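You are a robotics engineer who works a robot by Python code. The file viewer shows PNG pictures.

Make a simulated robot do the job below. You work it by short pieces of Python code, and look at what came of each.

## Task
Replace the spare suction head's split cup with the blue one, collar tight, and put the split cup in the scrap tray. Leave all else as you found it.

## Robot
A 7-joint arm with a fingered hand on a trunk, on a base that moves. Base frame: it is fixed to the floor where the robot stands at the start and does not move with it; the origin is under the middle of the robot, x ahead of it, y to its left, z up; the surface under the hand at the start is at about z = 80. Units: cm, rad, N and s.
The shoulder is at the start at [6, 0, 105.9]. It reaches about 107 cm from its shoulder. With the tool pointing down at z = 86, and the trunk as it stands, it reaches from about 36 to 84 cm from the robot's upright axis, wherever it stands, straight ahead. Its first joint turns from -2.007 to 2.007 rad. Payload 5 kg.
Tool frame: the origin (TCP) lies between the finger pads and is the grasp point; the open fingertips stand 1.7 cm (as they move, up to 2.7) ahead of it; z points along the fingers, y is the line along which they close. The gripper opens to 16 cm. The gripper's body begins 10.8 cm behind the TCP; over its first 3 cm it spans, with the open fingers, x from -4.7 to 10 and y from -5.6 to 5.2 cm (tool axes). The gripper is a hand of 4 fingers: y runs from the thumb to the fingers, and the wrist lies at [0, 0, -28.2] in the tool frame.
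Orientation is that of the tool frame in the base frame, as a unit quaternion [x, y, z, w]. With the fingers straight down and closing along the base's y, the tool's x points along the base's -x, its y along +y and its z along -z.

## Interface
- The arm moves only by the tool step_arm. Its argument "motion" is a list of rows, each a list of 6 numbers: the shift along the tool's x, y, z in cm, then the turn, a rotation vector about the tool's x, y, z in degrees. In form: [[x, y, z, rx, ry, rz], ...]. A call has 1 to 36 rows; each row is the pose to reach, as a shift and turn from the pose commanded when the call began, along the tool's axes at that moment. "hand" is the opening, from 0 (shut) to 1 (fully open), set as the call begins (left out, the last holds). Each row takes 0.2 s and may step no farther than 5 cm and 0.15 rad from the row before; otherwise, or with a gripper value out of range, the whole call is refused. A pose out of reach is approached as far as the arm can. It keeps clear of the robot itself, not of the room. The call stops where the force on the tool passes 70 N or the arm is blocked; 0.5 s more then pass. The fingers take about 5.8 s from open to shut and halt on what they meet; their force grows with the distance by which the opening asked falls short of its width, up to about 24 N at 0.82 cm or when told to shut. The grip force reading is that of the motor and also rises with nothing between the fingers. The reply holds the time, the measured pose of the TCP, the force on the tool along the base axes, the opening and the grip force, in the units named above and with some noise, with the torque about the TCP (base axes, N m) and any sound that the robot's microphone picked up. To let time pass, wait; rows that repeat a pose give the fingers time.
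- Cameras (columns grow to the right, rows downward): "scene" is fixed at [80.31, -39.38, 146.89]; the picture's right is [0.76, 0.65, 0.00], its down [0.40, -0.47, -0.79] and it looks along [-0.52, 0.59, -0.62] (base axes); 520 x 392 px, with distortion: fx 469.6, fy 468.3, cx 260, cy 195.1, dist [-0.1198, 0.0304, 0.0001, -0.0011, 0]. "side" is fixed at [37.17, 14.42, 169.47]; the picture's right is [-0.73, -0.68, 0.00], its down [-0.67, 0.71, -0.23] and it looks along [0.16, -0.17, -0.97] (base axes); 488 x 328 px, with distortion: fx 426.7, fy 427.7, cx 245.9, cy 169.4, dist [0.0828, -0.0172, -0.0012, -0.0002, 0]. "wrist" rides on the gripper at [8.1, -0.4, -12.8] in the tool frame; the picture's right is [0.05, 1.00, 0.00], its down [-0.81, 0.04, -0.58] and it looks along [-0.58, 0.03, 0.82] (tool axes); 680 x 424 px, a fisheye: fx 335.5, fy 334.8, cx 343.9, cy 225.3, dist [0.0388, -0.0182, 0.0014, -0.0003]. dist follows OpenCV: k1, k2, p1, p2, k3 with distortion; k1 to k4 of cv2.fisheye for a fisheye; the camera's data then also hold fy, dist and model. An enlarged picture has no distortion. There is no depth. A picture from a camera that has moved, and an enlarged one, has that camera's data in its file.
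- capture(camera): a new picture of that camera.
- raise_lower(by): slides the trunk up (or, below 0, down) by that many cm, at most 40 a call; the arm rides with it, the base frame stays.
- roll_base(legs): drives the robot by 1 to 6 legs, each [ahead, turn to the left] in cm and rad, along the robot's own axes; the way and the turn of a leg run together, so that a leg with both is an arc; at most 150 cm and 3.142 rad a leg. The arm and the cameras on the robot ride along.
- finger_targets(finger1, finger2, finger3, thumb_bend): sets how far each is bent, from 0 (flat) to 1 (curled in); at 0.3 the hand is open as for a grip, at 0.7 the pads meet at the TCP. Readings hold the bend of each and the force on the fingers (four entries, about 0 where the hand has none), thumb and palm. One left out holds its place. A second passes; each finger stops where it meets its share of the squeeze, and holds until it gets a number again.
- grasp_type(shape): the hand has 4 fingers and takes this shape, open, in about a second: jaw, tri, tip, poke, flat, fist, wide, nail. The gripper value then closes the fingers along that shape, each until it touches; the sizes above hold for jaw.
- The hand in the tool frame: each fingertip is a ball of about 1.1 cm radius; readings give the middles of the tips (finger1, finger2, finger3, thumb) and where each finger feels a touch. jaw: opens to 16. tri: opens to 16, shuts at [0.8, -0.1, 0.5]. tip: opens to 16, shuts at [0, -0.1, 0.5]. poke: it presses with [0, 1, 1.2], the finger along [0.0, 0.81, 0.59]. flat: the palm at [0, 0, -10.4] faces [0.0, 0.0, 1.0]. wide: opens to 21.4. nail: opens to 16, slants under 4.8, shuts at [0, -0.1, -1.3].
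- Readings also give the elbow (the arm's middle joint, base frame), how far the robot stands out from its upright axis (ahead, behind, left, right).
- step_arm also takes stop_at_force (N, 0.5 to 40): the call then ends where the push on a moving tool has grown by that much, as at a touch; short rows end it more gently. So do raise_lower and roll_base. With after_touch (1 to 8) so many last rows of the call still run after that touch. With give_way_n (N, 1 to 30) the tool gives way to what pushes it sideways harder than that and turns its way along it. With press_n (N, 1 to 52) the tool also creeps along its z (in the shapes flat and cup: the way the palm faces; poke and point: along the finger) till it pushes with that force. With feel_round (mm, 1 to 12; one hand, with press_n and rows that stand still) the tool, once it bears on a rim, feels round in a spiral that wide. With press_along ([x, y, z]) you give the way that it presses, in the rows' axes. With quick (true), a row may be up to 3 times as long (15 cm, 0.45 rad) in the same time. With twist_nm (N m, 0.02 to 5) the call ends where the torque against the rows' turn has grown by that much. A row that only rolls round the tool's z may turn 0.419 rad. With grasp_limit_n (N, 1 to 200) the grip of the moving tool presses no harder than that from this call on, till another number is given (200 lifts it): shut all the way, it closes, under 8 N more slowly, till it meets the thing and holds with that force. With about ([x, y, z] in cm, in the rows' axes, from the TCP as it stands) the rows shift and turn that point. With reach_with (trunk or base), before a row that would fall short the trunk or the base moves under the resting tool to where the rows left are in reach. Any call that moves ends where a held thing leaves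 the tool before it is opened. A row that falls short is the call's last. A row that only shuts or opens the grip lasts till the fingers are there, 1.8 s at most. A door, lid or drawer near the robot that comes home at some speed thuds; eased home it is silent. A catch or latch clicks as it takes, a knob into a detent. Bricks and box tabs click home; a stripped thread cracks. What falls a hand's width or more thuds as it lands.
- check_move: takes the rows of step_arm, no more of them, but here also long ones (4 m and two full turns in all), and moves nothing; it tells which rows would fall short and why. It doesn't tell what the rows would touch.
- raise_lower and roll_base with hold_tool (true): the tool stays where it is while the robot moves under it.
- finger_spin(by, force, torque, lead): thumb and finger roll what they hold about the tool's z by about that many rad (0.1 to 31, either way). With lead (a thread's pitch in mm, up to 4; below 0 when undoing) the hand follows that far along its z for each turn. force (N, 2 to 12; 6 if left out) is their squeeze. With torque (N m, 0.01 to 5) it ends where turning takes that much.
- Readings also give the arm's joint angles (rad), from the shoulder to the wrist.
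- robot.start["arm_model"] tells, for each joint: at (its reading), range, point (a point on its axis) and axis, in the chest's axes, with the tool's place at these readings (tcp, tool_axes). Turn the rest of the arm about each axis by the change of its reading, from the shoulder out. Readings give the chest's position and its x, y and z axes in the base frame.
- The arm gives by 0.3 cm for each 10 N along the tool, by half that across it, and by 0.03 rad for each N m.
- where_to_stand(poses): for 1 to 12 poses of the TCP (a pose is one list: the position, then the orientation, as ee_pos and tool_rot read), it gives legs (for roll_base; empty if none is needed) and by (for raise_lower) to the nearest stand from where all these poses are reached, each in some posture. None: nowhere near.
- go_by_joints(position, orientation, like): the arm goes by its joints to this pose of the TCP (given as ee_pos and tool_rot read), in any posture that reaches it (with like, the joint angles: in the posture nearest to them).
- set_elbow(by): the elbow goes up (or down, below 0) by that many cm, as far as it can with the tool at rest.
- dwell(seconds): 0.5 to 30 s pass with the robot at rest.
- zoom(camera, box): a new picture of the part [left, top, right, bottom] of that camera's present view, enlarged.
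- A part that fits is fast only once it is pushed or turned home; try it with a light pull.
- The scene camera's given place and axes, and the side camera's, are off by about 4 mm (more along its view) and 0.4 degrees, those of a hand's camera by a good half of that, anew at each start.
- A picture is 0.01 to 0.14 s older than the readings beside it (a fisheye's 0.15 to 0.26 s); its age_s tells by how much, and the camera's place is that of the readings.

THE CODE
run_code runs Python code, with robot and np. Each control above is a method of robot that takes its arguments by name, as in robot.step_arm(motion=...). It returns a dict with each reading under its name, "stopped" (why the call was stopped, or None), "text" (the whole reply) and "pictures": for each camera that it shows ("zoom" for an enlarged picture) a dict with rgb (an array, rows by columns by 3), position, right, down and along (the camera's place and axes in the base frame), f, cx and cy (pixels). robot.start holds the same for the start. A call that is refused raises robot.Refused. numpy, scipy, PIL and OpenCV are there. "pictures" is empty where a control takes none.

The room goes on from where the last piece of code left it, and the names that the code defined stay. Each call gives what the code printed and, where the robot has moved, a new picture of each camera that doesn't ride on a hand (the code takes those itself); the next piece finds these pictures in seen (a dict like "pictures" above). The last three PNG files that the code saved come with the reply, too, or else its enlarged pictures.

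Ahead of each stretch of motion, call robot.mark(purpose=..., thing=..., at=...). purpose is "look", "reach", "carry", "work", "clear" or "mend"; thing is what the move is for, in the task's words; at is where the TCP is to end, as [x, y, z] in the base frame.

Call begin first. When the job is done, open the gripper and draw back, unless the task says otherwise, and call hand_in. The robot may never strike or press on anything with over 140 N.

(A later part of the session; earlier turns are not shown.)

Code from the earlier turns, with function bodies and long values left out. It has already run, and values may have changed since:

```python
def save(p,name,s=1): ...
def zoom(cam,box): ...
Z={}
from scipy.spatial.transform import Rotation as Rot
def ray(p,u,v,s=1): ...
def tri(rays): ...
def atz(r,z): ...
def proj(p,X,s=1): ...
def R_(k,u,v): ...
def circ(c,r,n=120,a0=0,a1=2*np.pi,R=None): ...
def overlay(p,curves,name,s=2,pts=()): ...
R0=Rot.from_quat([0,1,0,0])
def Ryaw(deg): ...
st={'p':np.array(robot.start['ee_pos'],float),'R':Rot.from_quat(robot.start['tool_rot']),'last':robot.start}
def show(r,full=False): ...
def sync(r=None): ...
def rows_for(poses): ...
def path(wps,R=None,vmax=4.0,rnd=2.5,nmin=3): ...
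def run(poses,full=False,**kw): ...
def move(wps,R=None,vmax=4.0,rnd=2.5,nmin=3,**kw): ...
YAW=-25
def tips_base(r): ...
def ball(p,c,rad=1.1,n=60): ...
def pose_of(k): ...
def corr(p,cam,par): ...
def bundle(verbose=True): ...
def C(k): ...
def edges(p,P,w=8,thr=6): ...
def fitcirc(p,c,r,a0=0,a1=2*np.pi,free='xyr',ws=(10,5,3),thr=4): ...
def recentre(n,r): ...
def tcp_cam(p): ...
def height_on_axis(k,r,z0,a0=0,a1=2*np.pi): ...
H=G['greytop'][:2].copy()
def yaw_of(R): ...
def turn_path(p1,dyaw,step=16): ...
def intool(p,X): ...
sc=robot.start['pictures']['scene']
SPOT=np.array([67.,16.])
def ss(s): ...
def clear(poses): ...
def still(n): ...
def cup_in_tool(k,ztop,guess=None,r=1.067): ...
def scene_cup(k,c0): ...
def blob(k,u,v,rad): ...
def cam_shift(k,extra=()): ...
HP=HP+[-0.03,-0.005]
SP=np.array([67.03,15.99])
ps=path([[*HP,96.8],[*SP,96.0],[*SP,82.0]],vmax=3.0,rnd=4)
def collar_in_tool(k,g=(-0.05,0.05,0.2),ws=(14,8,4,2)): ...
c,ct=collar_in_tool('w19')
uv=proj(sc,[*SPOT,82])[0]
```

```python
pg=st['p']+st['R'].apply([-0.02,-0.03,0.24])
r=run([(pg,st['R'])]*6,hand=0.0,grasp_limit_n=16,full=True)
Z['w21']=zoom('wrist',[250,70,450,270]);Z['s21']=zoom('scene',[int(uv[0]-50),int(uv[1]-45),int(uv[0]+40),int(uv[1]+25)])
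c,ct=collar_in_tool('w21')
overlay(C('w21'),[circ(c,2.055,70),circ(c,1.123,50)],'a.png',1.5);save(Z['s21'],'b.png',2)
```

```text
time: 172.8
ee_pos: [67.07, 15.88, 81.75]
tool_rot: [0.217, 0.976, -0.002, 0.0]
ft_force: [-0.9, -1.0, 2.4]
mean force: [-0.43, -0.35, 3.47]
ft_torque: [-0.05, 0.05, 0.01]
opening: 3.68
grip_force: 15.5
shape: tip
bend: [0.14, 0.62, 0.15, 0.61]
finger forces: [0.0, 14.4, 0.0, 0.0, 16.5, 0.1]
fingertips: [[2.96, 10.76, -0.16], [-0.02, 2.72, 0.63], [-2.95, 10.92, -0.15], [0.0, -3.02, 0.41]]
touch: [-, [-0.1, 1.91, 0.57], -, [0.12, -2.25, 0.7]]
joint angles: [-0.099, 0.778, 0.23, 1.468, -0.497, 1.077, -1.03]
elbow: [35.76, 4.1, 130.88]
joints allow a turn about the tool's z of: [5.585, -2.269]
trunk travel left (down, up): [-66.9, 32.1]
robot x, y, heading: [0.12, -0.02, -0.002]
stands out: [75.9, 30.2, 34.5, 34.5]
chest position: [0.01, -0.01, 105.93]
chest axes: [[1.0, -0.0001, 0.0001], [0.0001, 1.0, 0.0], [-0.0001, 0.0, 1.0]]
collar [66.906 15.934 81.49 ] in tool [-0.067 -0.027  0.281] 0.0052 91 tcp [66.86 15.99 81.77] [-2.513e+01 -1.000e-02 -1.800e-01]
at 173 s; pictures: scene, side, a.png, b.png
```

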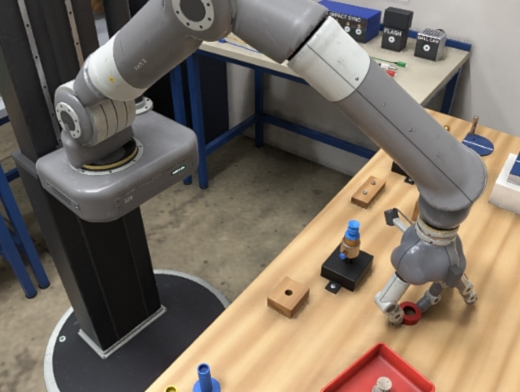

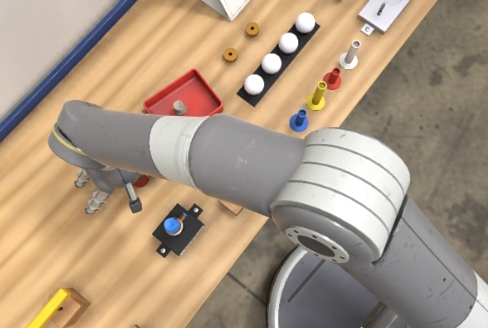

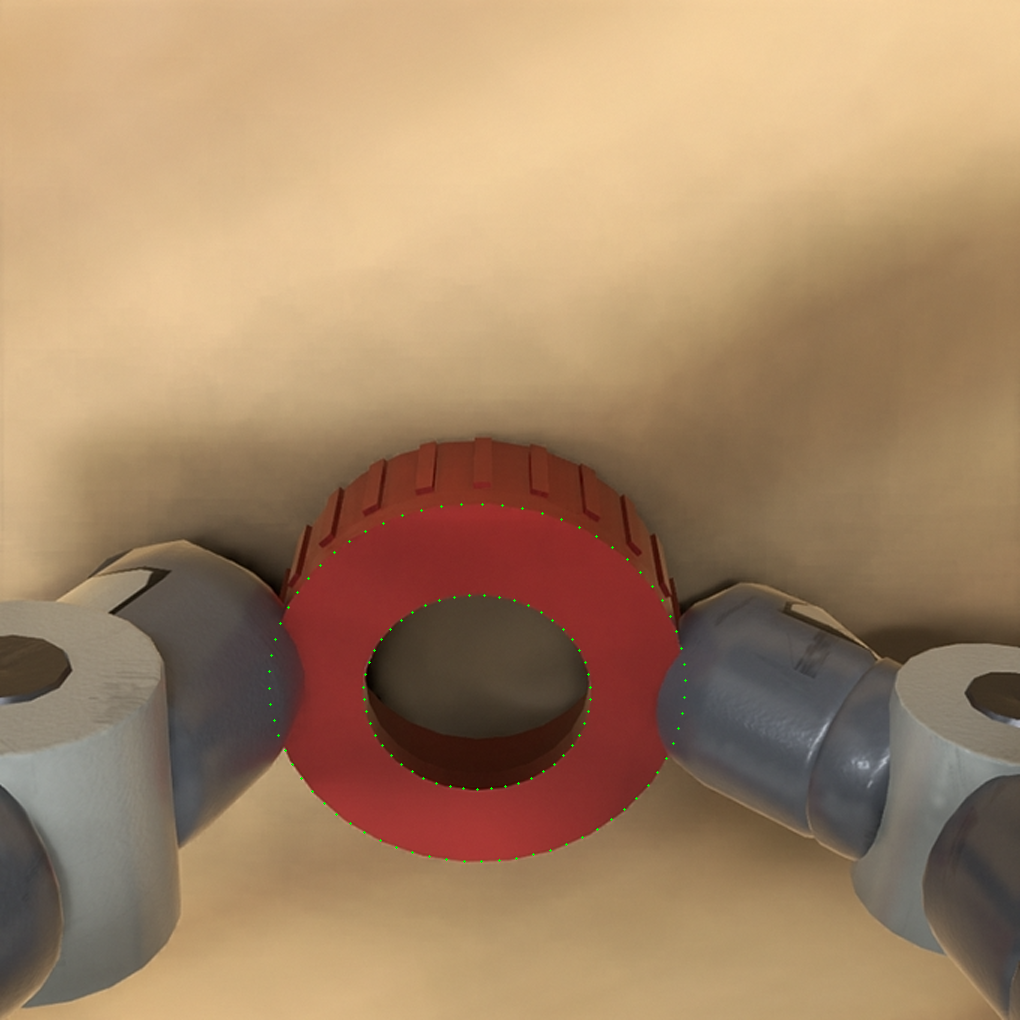

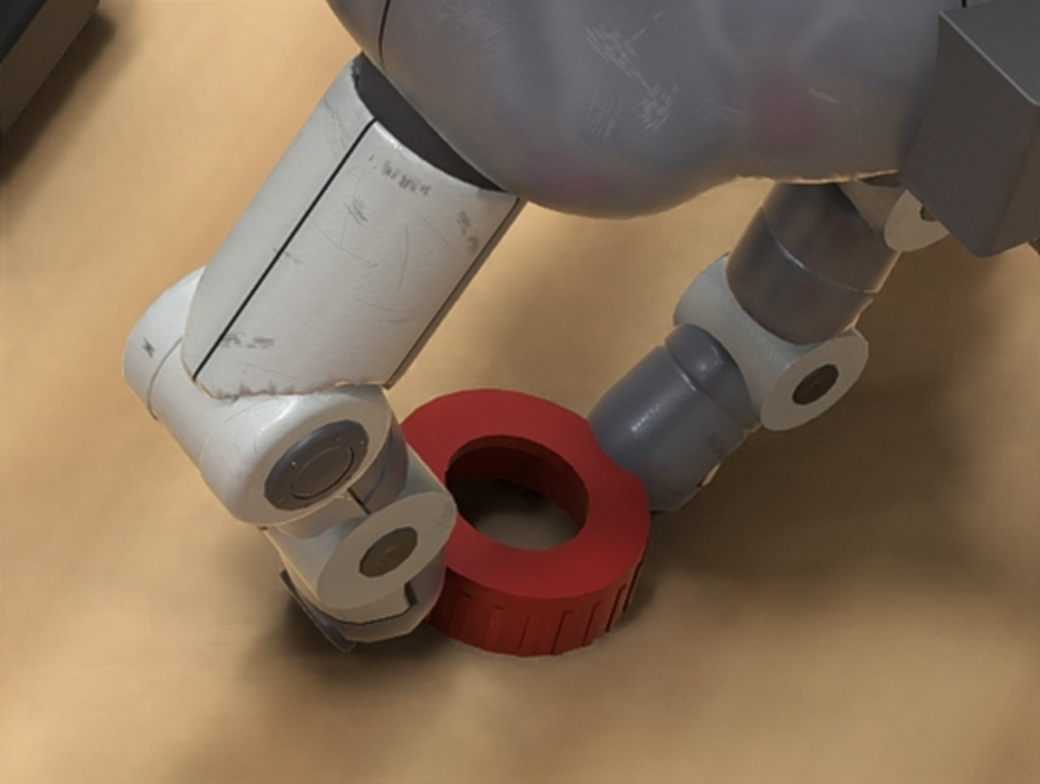

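```python
robot.mark(purpose='carry',thing='collar, over the blue cup onto the thread',at=[52.82,17.84,90.8])
r=move([[*st['p'][:2],84.5]],vmax=1.0)
Z['w22']=zoom('wrist',[250,70,450,270]);c,ct=collar_in_tool('w22',(-0.07,0.03,0.28))
ok=abs(ct[2]-0.28)<0.12 and abs(ct[0]+0.07)<0.12 and r['opening']>3.3
if ok:
    HC=HP-st['R'].apply([ct[0]+0.02,ct[1]-0.02,0])[:2]+[-0.02,0.0];print(HC)
    ps=path([[*st['p'][:2],96.2],[*HC,96.2],[*HC,94.3]],vmax=2.6,rnd=4.5)
    r=run(ps+[ps[-1]]*2)
    Z['w22']=zoom('wrist',[250,70,450,270]);c,ct=collar_in_tool('w22',(-0.07,0.03,0.28))
Z['s22']=zoom('scene',[310,205,396,270])
overlay(C('w22'),[circ(c,2.055,70),circ(c,1.123,50)],'a.png',1.5);save(Z['s22'],'b.png',2)
```

```text
stopped None; time 174.3; ee_pos [67.14, 15.98, 84.44]; tool_rot [0.218, 0.976, 0.0, 0.0]; ft_force [0.5, 0.5, -0.9]; ft_torque [0.01, 0.0, -0.03]; opening 3.68; grip_force 15.7; finger forces [0.0, 14.2, 0.0, 0.0, 14.0, 0.1]; fingertips [[3.05, 9.53, 0.41], [-0.02, 2.72, 0.63], [-3.01, 9.69, 0.41], [0.0, -3.02, 0.41]]; 
collar [66.934 15.895 84.269] in tool [-0.07  -0.012  0.283] 0.0044 82 tcp [66.88 15.94 84.55] [-2.514e+01 -1.000e-02  2.000e-02]
[52.7882084  17.89513276]
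stopped None; time 177.8; ee_pos [52.81, 17.9, 94.3]; tool_rot [0.218, 0.976, 0.0, 0.0]; ft_force [-0.2, -0.2, -0.6]; ft_torque [-0.01, -0.03, -0.01]; opening 3.68; grip_force 15.9; finger forces [0.1, 14.2, 0.0, 0.0, 13.9, 0.1]; fingertips [[3.02, 9.52, 0.49], [-0.02, 2.72, 0.63], [-2.98, 9.55, 0.36], [0.0, -3.02, 0.41]]; 
collar [52.643 17.972 93.886] in tool [-0.079 -0.012  0.297] 0.0048 91 tcp [52.58 18.02 94.18] [-25.12   0.12  -0.  ]
at 178 s; pictures: scene, side, a.png, b.png
```

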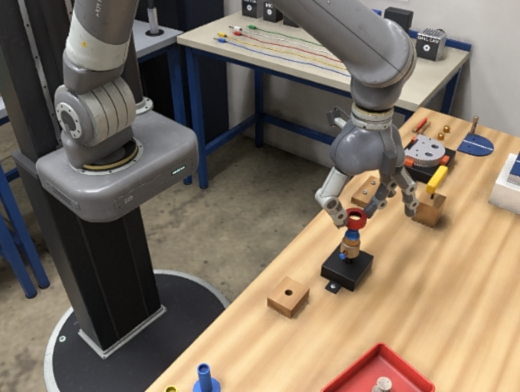

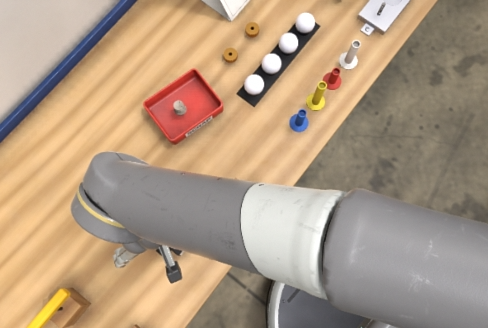

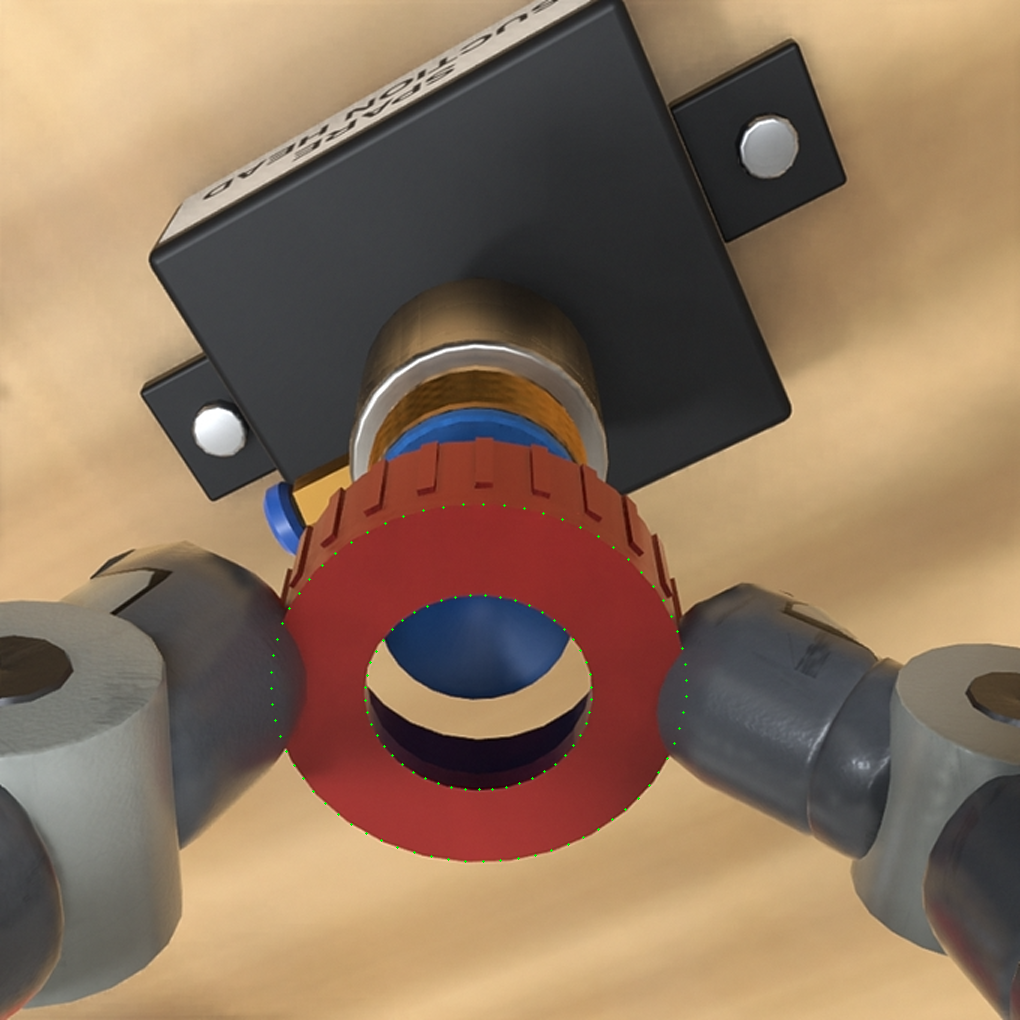

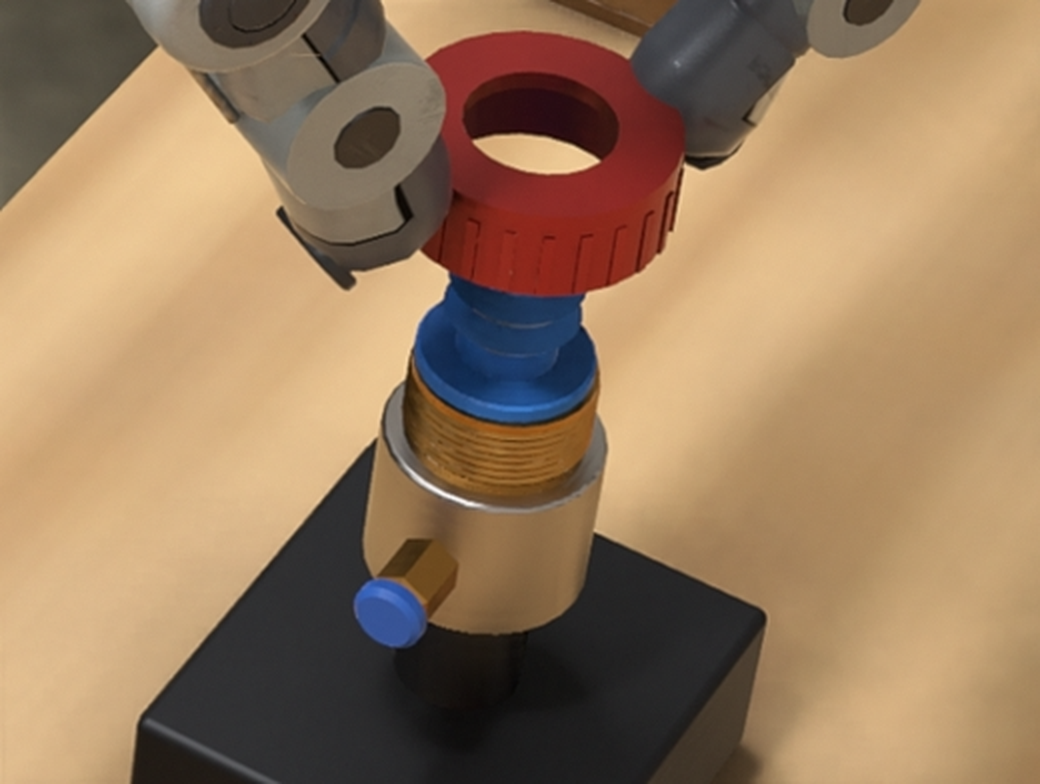

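```python
def rel(kw,ks,c,guess_uv=None):
    p=C(kw);sh=cam_shift(kw);ac=np.arctan2(*(p['position'][:2]-H)[::-1])
    hole=fitcirc(p,c,1.123,free='xy',ws=(3,2));print('hole w',hole,'shift',sh.round(3),'-> hole',(hole[0]+sh).round(3))
    cup=fitcirc(p,np.array([52.78,17.87,92.02])-sh,1.067,ac+np.pi-1.0,ac+np.pi+1.0,free='xy',ws=(8,4,2));print('cup w',cup,'->',(cup[0]+sh).round(3))
    hs=fitcirc(C(ks),hole[0]+sh,1.12,free='xy',ws=(8,4,2));print('hole s',hs)
    o1=p['position']+sh;d1=hole[0]-p['position'];o2=C(ks)['position'];d2=hs[0]-o2
    u=lambda d:d/np.linalg.norm(d)
    def tri2(rs):
        A=sum(np.eye(3)-np.outer(d,d) for o,d in rs);b=sum((np.eye(3)-np.outer(d,d))@o for o,d in rs);x=np.linalg.solve(A,b);return x.round(3),round(np.linalg.norm(np.cross(x-rs[0][0],rs[0][1])),3)
    Xh=tri2([(o1,u(d1)),(o2,u(d2))]);Xc=tri2([(o1,u(cup[0]-p['position'])),(o2,u(np.array([52.771,17.877,92.024])-o2))])
    print('hole',Xh,'cup',Xc,'cup-hole',Xc[0]-Xh[0]);return Xh[0],Xc[0]
Xh,Xc=rel('w22','s22',c)
```

```text
hole w (array([52.643, 17.97 , 93.886]), 1.123, 0.0037, 118) shift [ 0.091 -0.048 -0.1  ] -> hole [52.734 17.922 93.786]
cup w (array([52.665, 17.933, 92.12 ]), 1.067, 0.0009, 120) -> [52.756 17.885 92.02 ]
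hole s (array([52.605, 18.107, 93.786]), 1.12, 0.0092, 119)
hole (array([52.669, 17.957, 93.917]), np.float64(0.009)) cup (array([52.763, 17.885, 92.013]), np.float64(0.004)) cup-hole [ 0.094 -0.072 -1.904]
at 178 s; pictures: none, as the robot has not moved
```

```python
HC=HC+[0.105,-0.075]
r=run([(np.array([*HC,z]),Ryaw(YAW)) for z in [94.1,93.8,93.5,93.25,93.05,93.0,93.0,93.0]],stop_at_force=3)
Z['w23']=zoom('wrist',[250,70,450,270]);c,ct=collar_in_tool('w23',(-0.07,0.0,0.29));Z['s23']=zoom('scene',[310,205,396,270])
Xh,Xc=rel('w23','s23',c)
save(Z['w23'],'a.png',1.5);save(Z['s23'],'b.png',2)
```

```text
stopped None; time 179.6; ee_pos [52.96, 17.75, 93.1]; tool_rot [0.218, 0.976, 0.0, 0.0]; ft_force [-0.4, -0.9, 0.2]; ft_torque [-0.01, -0.01, 0.01]; opening 3.68; grip_force 16.5; finger forces [0.0, 14.1, 0.1, 0.0, 14.0, 0.0]; fingertips [[3.02, 9.52, 0.49], [-0.02, 2.72, 0.63], [-2.98, 9.55, 0.36], [0.0, -3.02, 0.41]]; 
collar [52.848 17.734 92.62 ] in tool [-0.074 -0.012  0.287] 0.0044 88 tcp [52.79 17.78 92.91] [-2.511e+01  2.000e-02 -1.000e-02]
hole w (array([52.846, 17.732, 92.62 ]), 1.123, 0.0038, 115) shift [-0.007  0.075 -0.066] -> hole [52.839 17.807 92.554]
cup w (array([52.767, 17.816, 92.086]), 1.067, 0.0013, 116) -> [52.76  17.891 92.02 ]
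hole s (array([52.725, 17.915, 92.554]), 1.12, 0.0079, 120)
hole (array([52.778, 17.823, 92.648]), np.float64(0.009)) cup (array([52.765, 17.889, 92.012]), np.float64(0.0)) cup-hole [-0.013  0.066 -0.636]
at 180 s; pictures: scene, side, a.png, b.png
```

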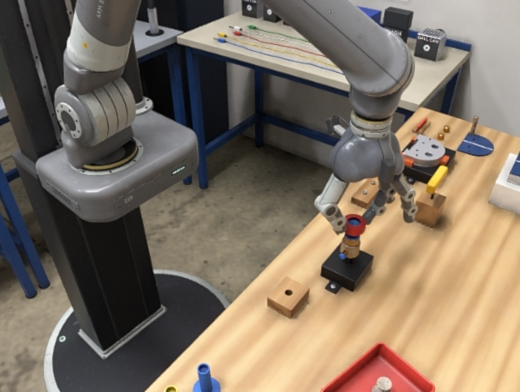

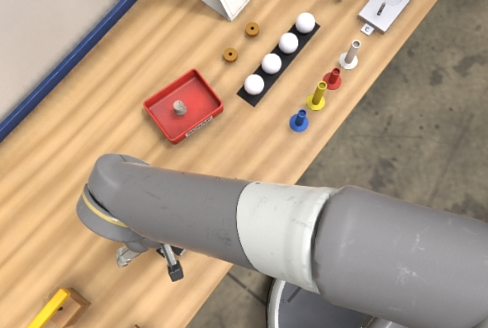

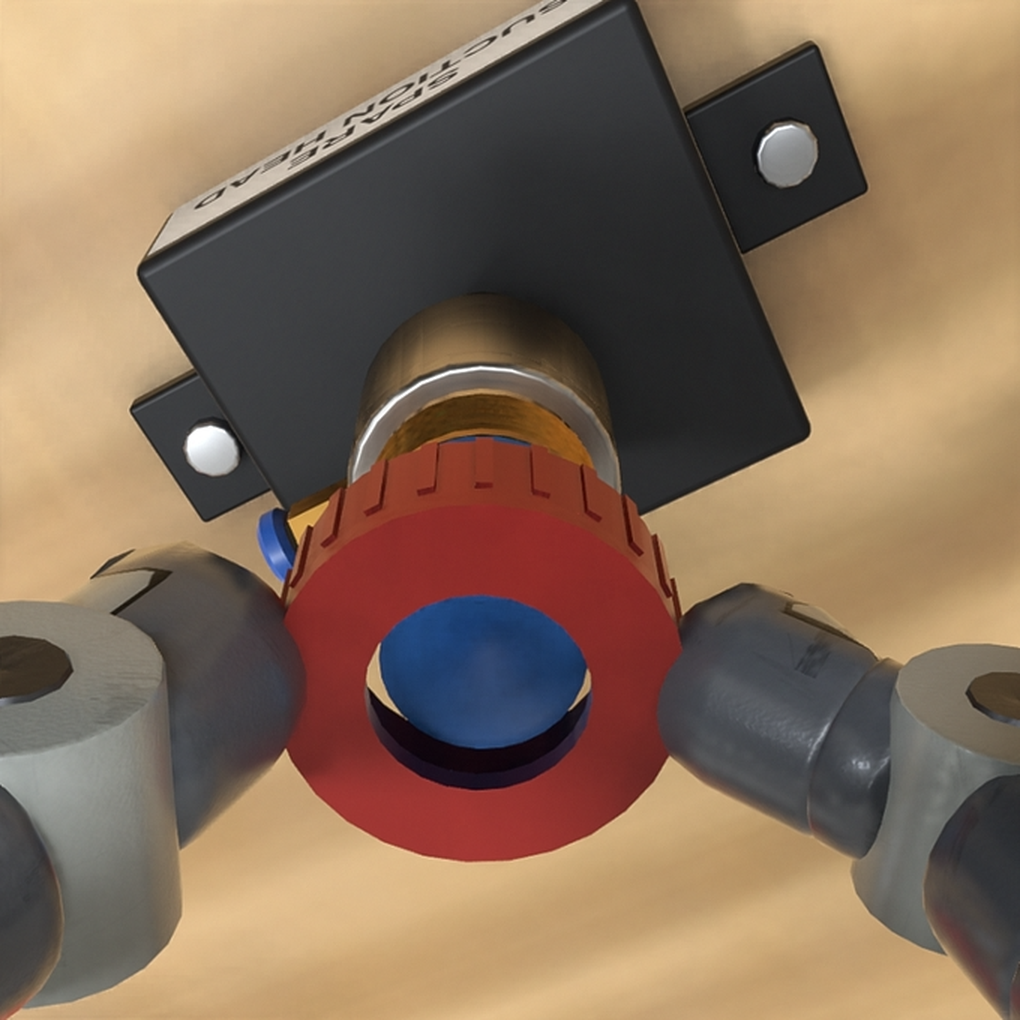

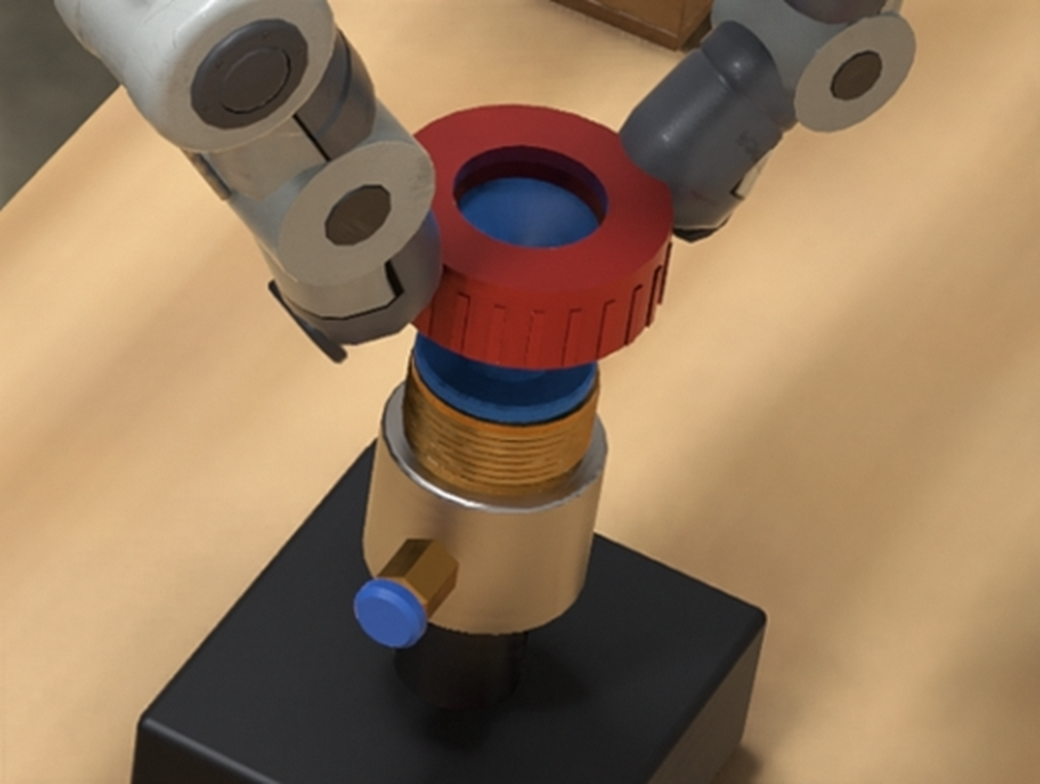

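```python
HC=HC+[0.0,0.05]
r=run([(np.array([*HC,z]),Ryaw(YAW)) for z in np.arange(92.9,90.35,-0.12)],stop_at_force=3,full=True)
Z['w24']=zoom('wrist',[250,70,450,270]);c,ct=collar_in_tool('w24',(-0.07,0.0,0.29),ws=(6,5,4,2));Z['s24']=zoom('scene',[310,212,396,277])
print(height_on_axis('s24',2.055,c[2]))
save(Z['w24'],'a.png',1.5);save(Z['s24'],'b.png',2)
```

```text
time: 184.0
ee_pos: [52.89, 17.9, 91.07]
tool_rot: [0.218, 0.976, 0.0, 0.0]
ft_force: [0.1, -0.5, -1.2]
ft_torque: [0.02, -0.01, 0.03]
opening: 3.65
grip_force: 15.6
shape: tip
bend: [0.27, 0.62, 0.27, 0.61]
finger forces: [0.1, 13.7, 0.0, 0.1, 13.7, 0.1]
fingertips: [[3.02, 9.52, 0.49], [-0.02, 2.72, 0.63], [-2.98, 9.55, 0.36], [-0.01, -2.98, 0.29]]
touch: [-, [-0.15, 1.93, 0.63], -, [0.1, -2.04, 0.44]]
joint angles: [-0.12, 0.368, 0.288, 1.897, -0.412, 1.045, -0.941]
elbow: [23.36, 3.05, 140.76]
joints allow a turn about the tool's z of: [5.934, -2.443]
trunk travel left (down, up): [-66.8, 32.2]
robot x, y, heading: [0.12, -0.02, -0.002]
stands out: [61.2, 30.2, 34.5, 34.5]
chest position: [0.04, -0.0, 105.93]
chest axes: [[1.0, 0.0, -0.0002], [0.0, 1.0, -0.0001], [0.0002, 0.0001, 1.0]]
stopped in row 19: the force on the tool changed by as much as was asked; the commanded pose now lies on the row's line, as far along as the tool got
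collar [52.751 17.932 90.622] in tool [-0.078  0.003  0.323] 0.0037 76 tcp [52.68 17.96 90.95] [-25.17   0.03  -0.05]
(array([52.81 , 17.865, 90.526]), 0.0085, 57)
at 184 s; pictures: scene, side, a.png, b.png
```

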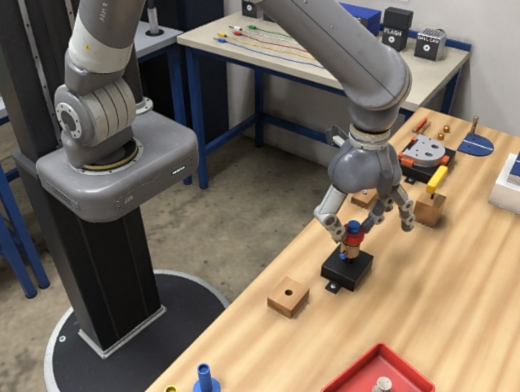

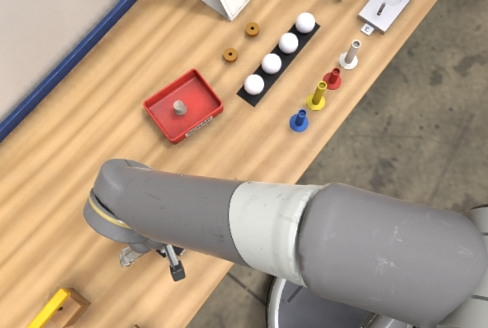

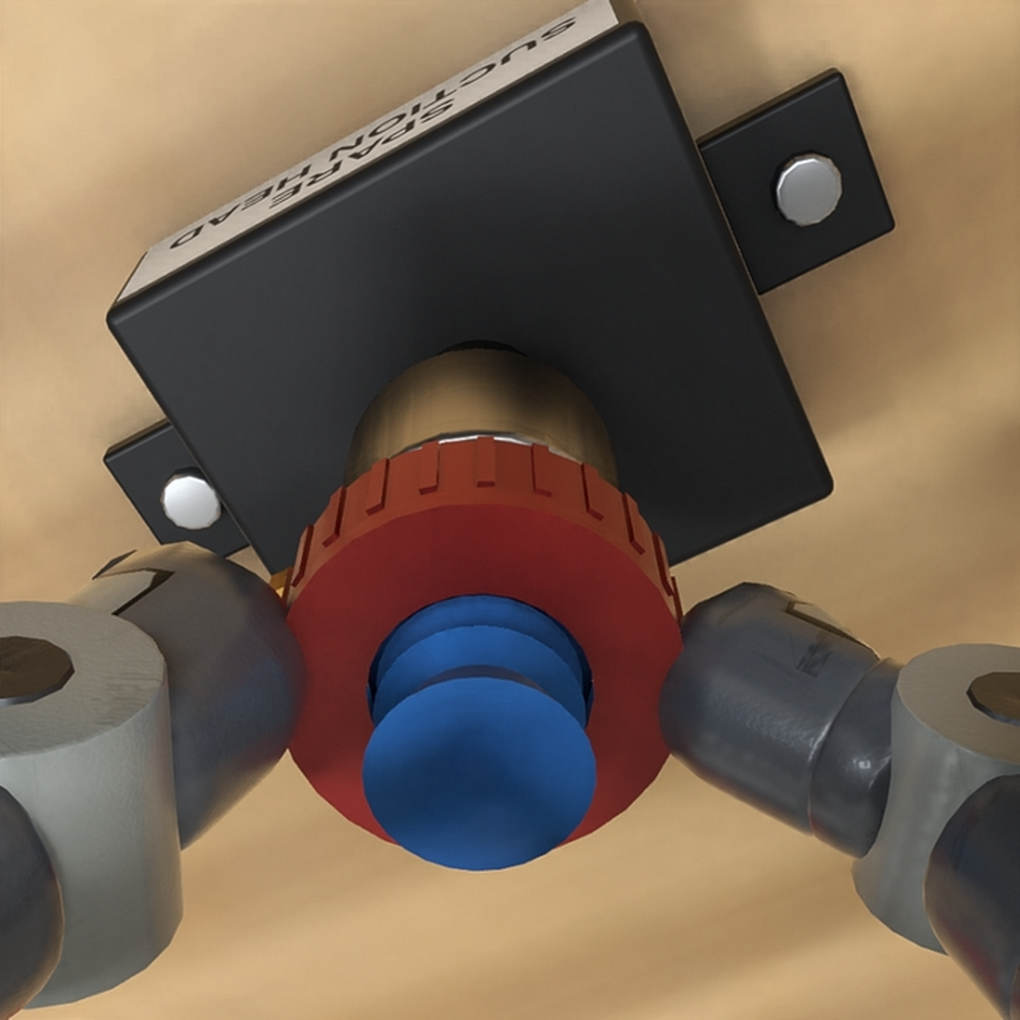

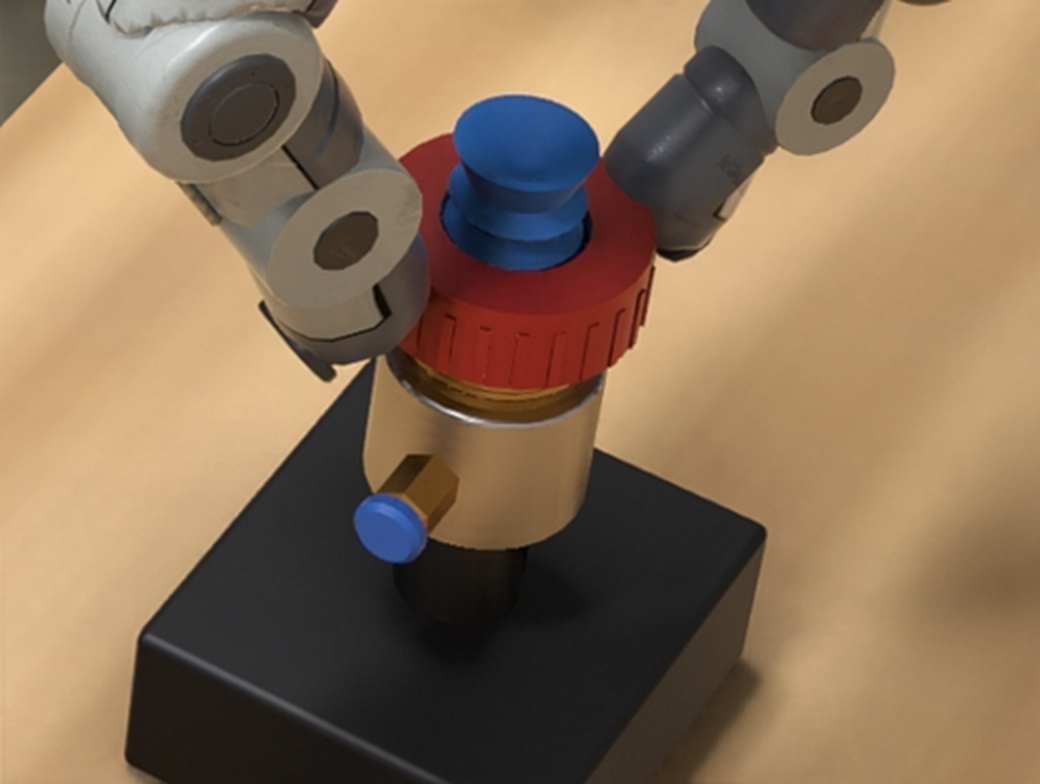

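```python
st['p']=np.array([*HC,90.97]);st['R']=Ryaw(YAW)
robot.mark(purpose='work',thing='collar, screw on',at=[*map(float,HC),90.85])
r=run(turn_path(st['p'],-170,step=9),press_n=3,twist_nm=0.25,full=True)
Z['w25']=zoom('wrist',[250,70,450,270]);c,ct=collar_in_tool('w25',(-0.07,0.0,0.29),ws=(8,5,4,2));Z['s25']=zoom('scene',[310,212,396,277])
print(height_on_axis('s25',2.055,90.46))
save(Z['w25'],'a.png',1.5);save(Z['s25'],'b.png',2)
```

```text
time: 189.6
ee_pos: [52.86, 17.71, 90.75]
tool_rot: [0.992, -0.129, 0.001, 0.001]
ft_force: [0.5, -0.2, 3.3]
ft_torque: [0.02, 0.0, 0.03]
opening: 3.7
grip_force: 16.6
shape: tip
bend: [0.27, 0.62, 0.27, 0.61]
finger forces: [0.0, 15.5, 0.0, 0.0, 15.2, 0.0]
fingertips: [[3.02, 9.52, 0.49], [-0.02, 2.72, 0.63], [-2.98, 9.55, 0.36], [-0.01, -2.98, 0.29]]
touch: [-, [-0.15, 2.03, 0.56], -, [0.1, -2.05, 0.49]]
joint angles: [-0.585, 0.368, -0.264, 1.899, -0.161, 1.04, 1.817]
elbow: [21.02, 8.6, 140.81]
joints allow a turn about the tool's z of: [2.967, -5.411]
trunk travel left (down, up): [-66.8, 32.2]
robot x, y, heading: [0.12, -0.02, -0.002]
stands out: [63.6, 30.2, 34.5, 34.5]
chest position: [0.02, -0.01, 105.93]
chest axes: [[1.0, 0.0, 0.0001], [0.0, 1.0, 0.0], [-0.0001, 0.0, 1.0]]
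collar [52.796 17.737 90.53 ] in tool [-0.066  0.035  0.269] 0.0029 78 tcp [52.87 17.75 90.8 ] [1.651e+02 1.500e-01 8.000e-02]
(array([52.812, 17.866, 90.458]), 0.0041, 53)
at 190 s; pictures: scene, side, a.png, b.png
```

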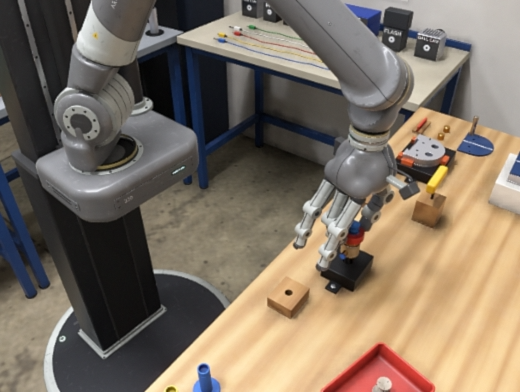

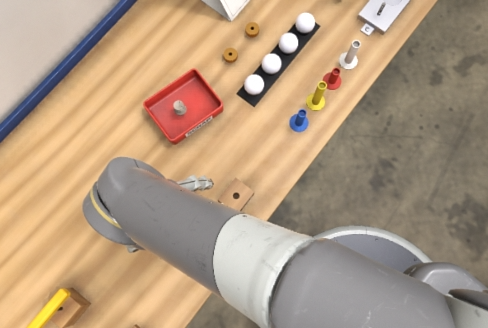

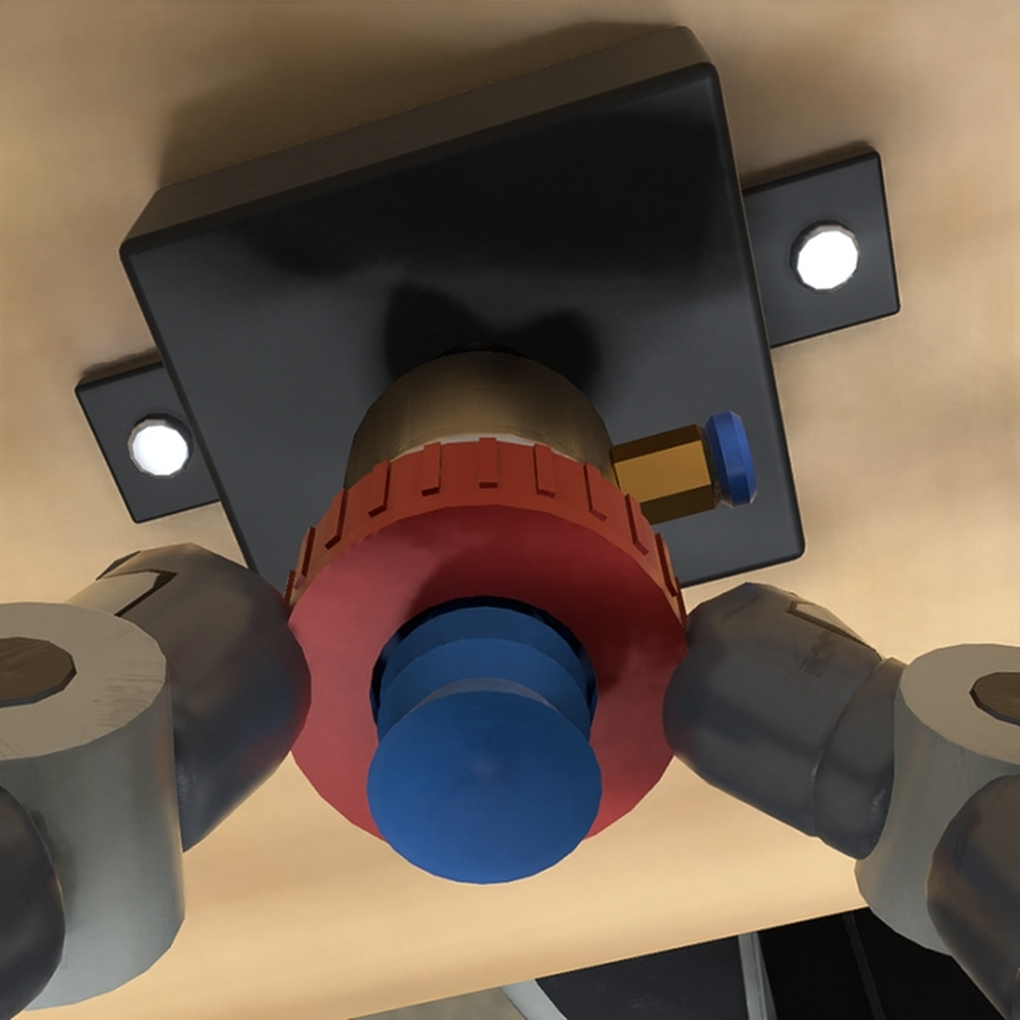

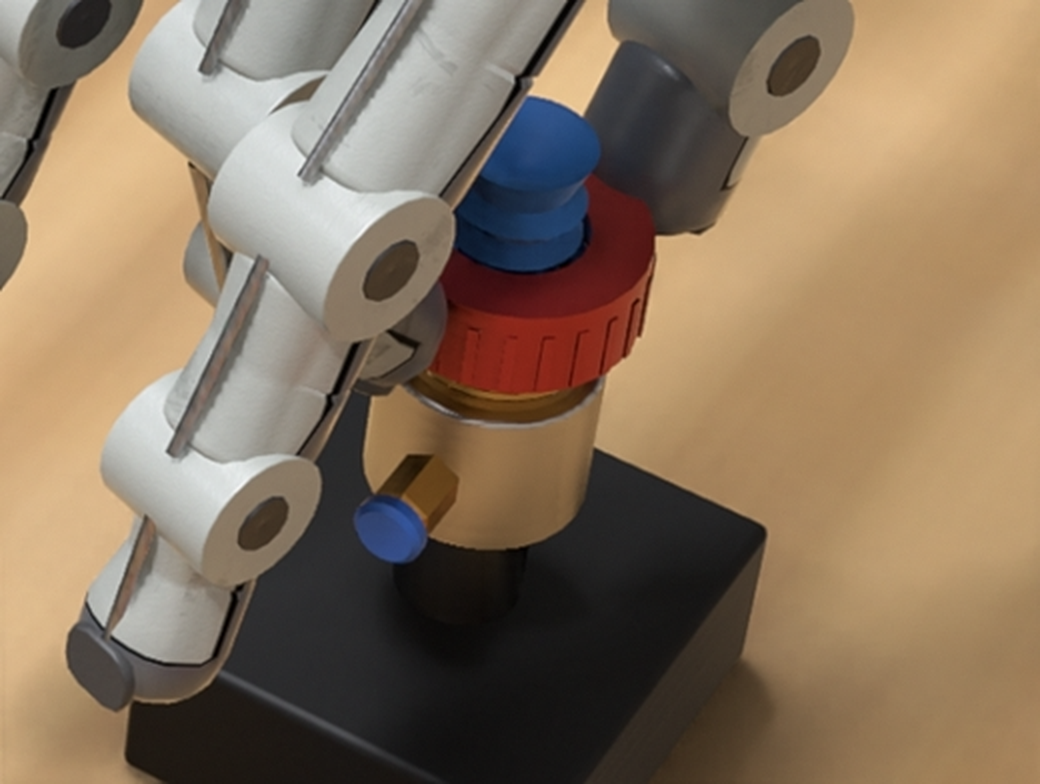

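```python
def rollrows(deg,dz=0,z0=0,step=17):
    n=int(np.ceil(abs(deg)/step*1.25));out=[]
    for s in np.arange(1,n+1)/n:
        u=0.5*s+0.5*(3*s*s-2*s**3);out.append([0,0,float(z0+dz*u),0,0,float(deg*u)])
    return out
def raw(rows,**kw):
    r=robot.step_arm(motion=rows,**kw);st['last']=r
    l=rows[-1];st['p']=st['p']+st['R'].apply(l[:3]);st['R']=st['R']*Rot.from_rotvec(l[3:],degrees=True)
    print(r['time'],r['stopped'],r['ee_pos'],'yaw',round(yaw_of(Rot.from_quat(r['tool_rot'])),1),'F',r['ft_force'],'T',r['ft_torque'],'open',r['opening'],'grip',r['grip_force'],'j7',r['joint angles'][6],[ (k,r[k]) for k in r if 'sound' in k or 'heard' in k])
    return r
print(robot.check_move(motion=rollrows(-270))['text'])
robot.mark(purpose='work',thing='collar, screw on',at=[*map(float,HC),89.9])
def stroke(back,fwd,dz=0,tw=0.2,grip=14):
    r=raw([[0,0,0,0,0,0]],hand=0.31)
    if r['stopped']: return r
    r=raw(([[0,0,dz,0,0,-3]] if dz else [])+rollrows(-back,z0=dz,step=20),hand=0.31)
    if r['stopped']: return r
    r=raw([[0,0,0,0,0,0]]*2,hand=0,grasp_limit_n=grip)
    if r['stopped']: return r
    try: r=raw(rollrows(fwd,dz=0.15*fwd/360),twist_nm=tw)
    except robot.Refused as e:
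        print('refused',e);r=raw(rollrows(fwd),twist_nm=tw,press_n=1.5)
    return r
r=stroke(270,270,dz=0.35)
Z['w26']=zoom('wrist',[250,70,450,270]);c,ct=collar_in_tool('w26',(-0.07,0.0,-0.1),ws=(12,6,4,2));Z['s26']=zoom('scene',[310,212,396,277])
print(height_on_axis('s26',2.055,90.35))
save(Z['w26'],'a.png',1.5);save(Z['s26'],'b.png',2)
```

```text
every row is in reach
fingertips at the last pose, as now bent (base frame): [[43.0, 17.3, 90.2], [50.3, 18.5, 90.1], [44.5, 23.1, 90.3], [55.8, 17.0, 90.4]]
191.1 None [53.05, 17.78, 90.72] yaw 165.3 F [0.0, 0.2, -0.3] T [0.03, 0.04, 0.0] open 5.13 grip 0.1 j7 1.815 []
195.2 None [52.95, 17.8, 90.39] yaw 75.3 F [-0.2, -0.1, -0.3] T [-0.03, 0.0, 0.0] open 5.12 grip 0.0 j7 -2.545 []
196.9 None [52.92, 17.79, 90.36] yaw 74.9 F [-1.0, 0.4, 0.5] T [0.01, 0.01, -0.04] open 3.87 grip 14.2 j7 -2.539 []
201.4 None [52.87, 17.69, 90.27] yaw 164.9 F [-2.7, -2.7, -0.4] T [-0.09, 0.02, 0.04] open 3.77 grip 14.2 j7 1.812 []
collar [52.752 17.723 90.338] in tool [ 0.001  0.042 -0.208] 0.0037 91 tcp [52.76 17.76 90.13] [ 1.6496e+02 -1.3000e-01  7.0000e-02]
(array([52.811, 17.866, 90.342]), 0.0077, 63)
at 201 s; pictures: scene, side, a.png, b.png
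```

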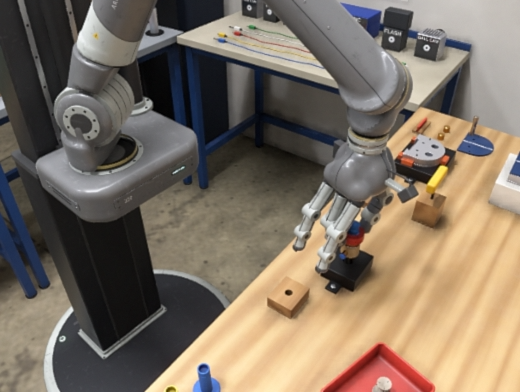

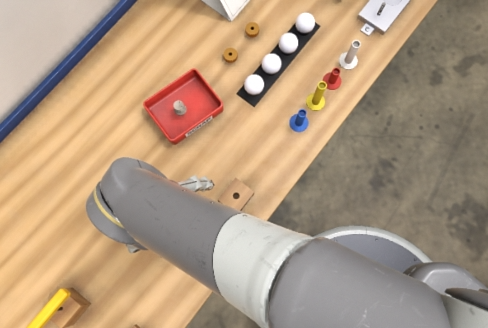

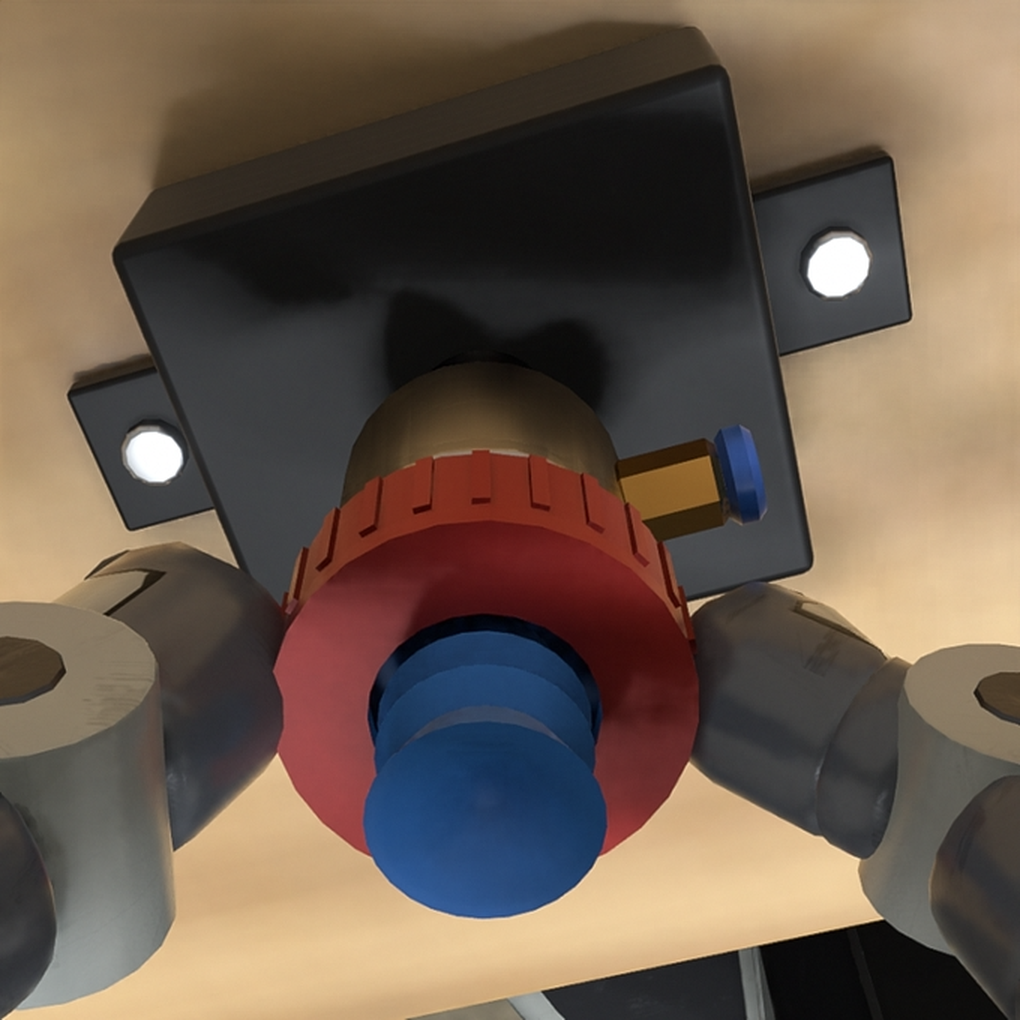

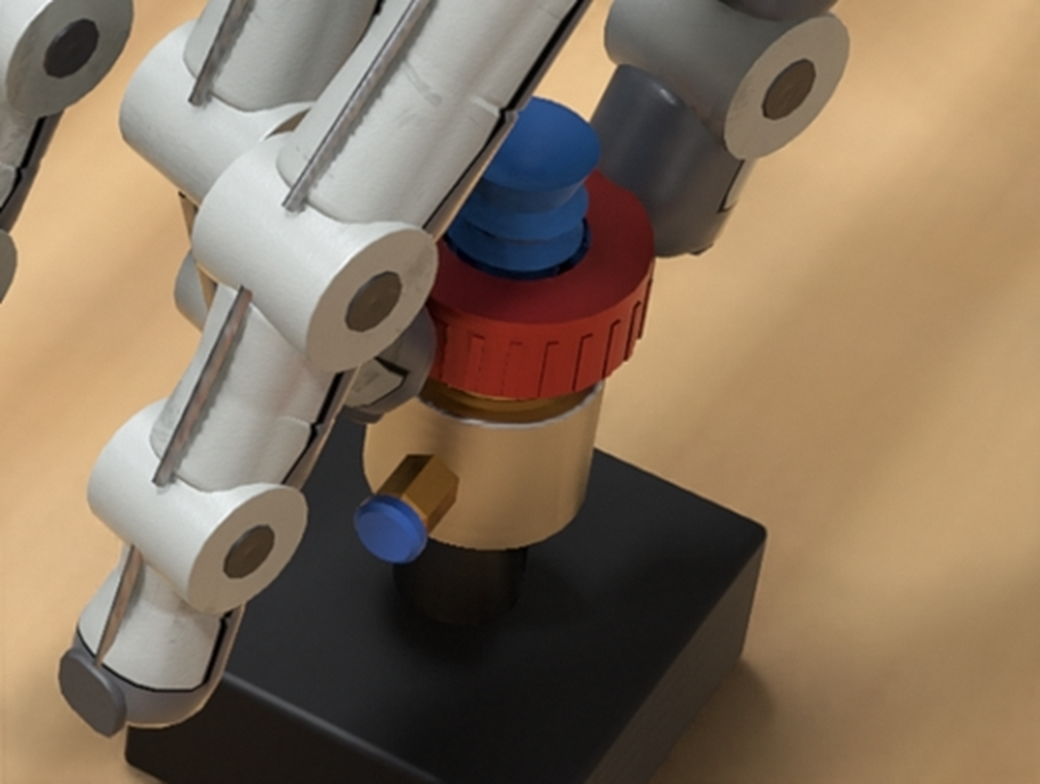

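```python
zc=90.342
for i in range(3):
    r=stroke(270,270)
    Z['s27']=zoom('scene',[310,212,396,277]);h=height_on_axis('s27',2.055,zc-0.11);print(h)
    if r['stopped'] or abs(zc-h[0][2]-0.1125)>0.04: print(r['text']);break
    zc=h[0][2]
Z['w27']=zoom('wrist',[250,70,450,270]);c,ct=collar_in_tool('w27',(0,0.04,-0.2),ws=(12,6,4,2))
save(Z['w27'],'a.png',1.5);save(Z['s27'],'b.png',2)
```

```text
202.9 None [52.9, 17.73, 90.29] yaw 165.1 F [0.1, 0.6, -0.2] T [-0.01, 0.0, 0.0] open 4.77 grip 0.0 j7 1.81 []
206.8 None [52.79, 17.74, 90.14] yaw 75.3 F [0.4, 0.4, 0.0] T [-0.02, 0.0, 0.0] open 4.74 grip 0.2 j7 -2.546 []
209.1 None [52.83, 17.72, 90.1] yaw 75.1 F [-0.6, -0.6, -2.2] T [-0.04, -0.01, 0.0] open 3.57 grip 13.7 j7 -2.546 []
214.0 None [52.88, 17.66, 90.07] yaw 165.1 F [-1.0, -1.2, -3.0] T [-0.07, 0.02, 0.01] open 3.52 grip 14.1 j7 1.817 []
(array([52.813, 17.866, 90.234]), 0.0078, 67)
216.0 None [52.89, 17.69, 90.08] yaw 165.1 F [-0.4, 0.7, 0.1] T [0.0, 0.0, -0.01] open 4.99 grip 0.1 j7 1.817 []
219.8 None [52.87, 17.64, 90.12] yaw 75.1 F [0.6, -0.5, 0.7] T [-0.02, 0.04, 0.02] open 4.99 grip 0.2 j7 -2.539 []
221.3 None [52.9, 17.64, 90.07] yaw 74.8 F [-0.7, -0.2, 0.3] T [0.0, 0.0, -0.05] open 3.72 grip 14.0 j7 -2.532 []
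226.1 None [52.97, 17.79, 90.07] yaw 165.1 F [-0.5, 0.2, -0.2] T [-0.02, 0.03, 0.0] open 3.66 grip 13.8 j7 1.812 []
(array([52.811, 17.866, 90.118]), 0.004, 60)
228.0 None [52.86, 17.72, 90.12] yaw 165.1 F [-0.2, 0.3, -0.3] T [-0.04, 0.0, -0.02] open 4.94 grip 0.1 j7 1.81 []
231.8 None [52.83, 17.72, 90.07] yaw 75.1 F [-0.2, -0.3, -1.3] T [-0.01, 0.0, 0.01] open 4.95 grip 0.0 j7 -2.536 []
233.3 None [52.83, 17.8, 89.96] yaw 75.0 F [-0.6, -0.1, 0.9] T [0.02, 0.0, 0.02] open 3.66 grip 13.7 j7 -2.531 []
238.1 None [52.8, 17.73, 89.92] yaw 165.2 F [-0.5, -0.4, -0.5] T [-0.04, -0.02, 0.04] open 3.66 grip 14.2 j7 1.808 []
(array([52.81 , 17.865, 90.003]), 0.0077, 64)
collar [52.868 17.782 90.034] in tool [-0.048  0.05  -0.178] 0.0037 85 tcp [52.93 17.82 89.86] [165.17  -0.24   0.18]
at 238 s; pictures: scene, side, a.png, b.png
```

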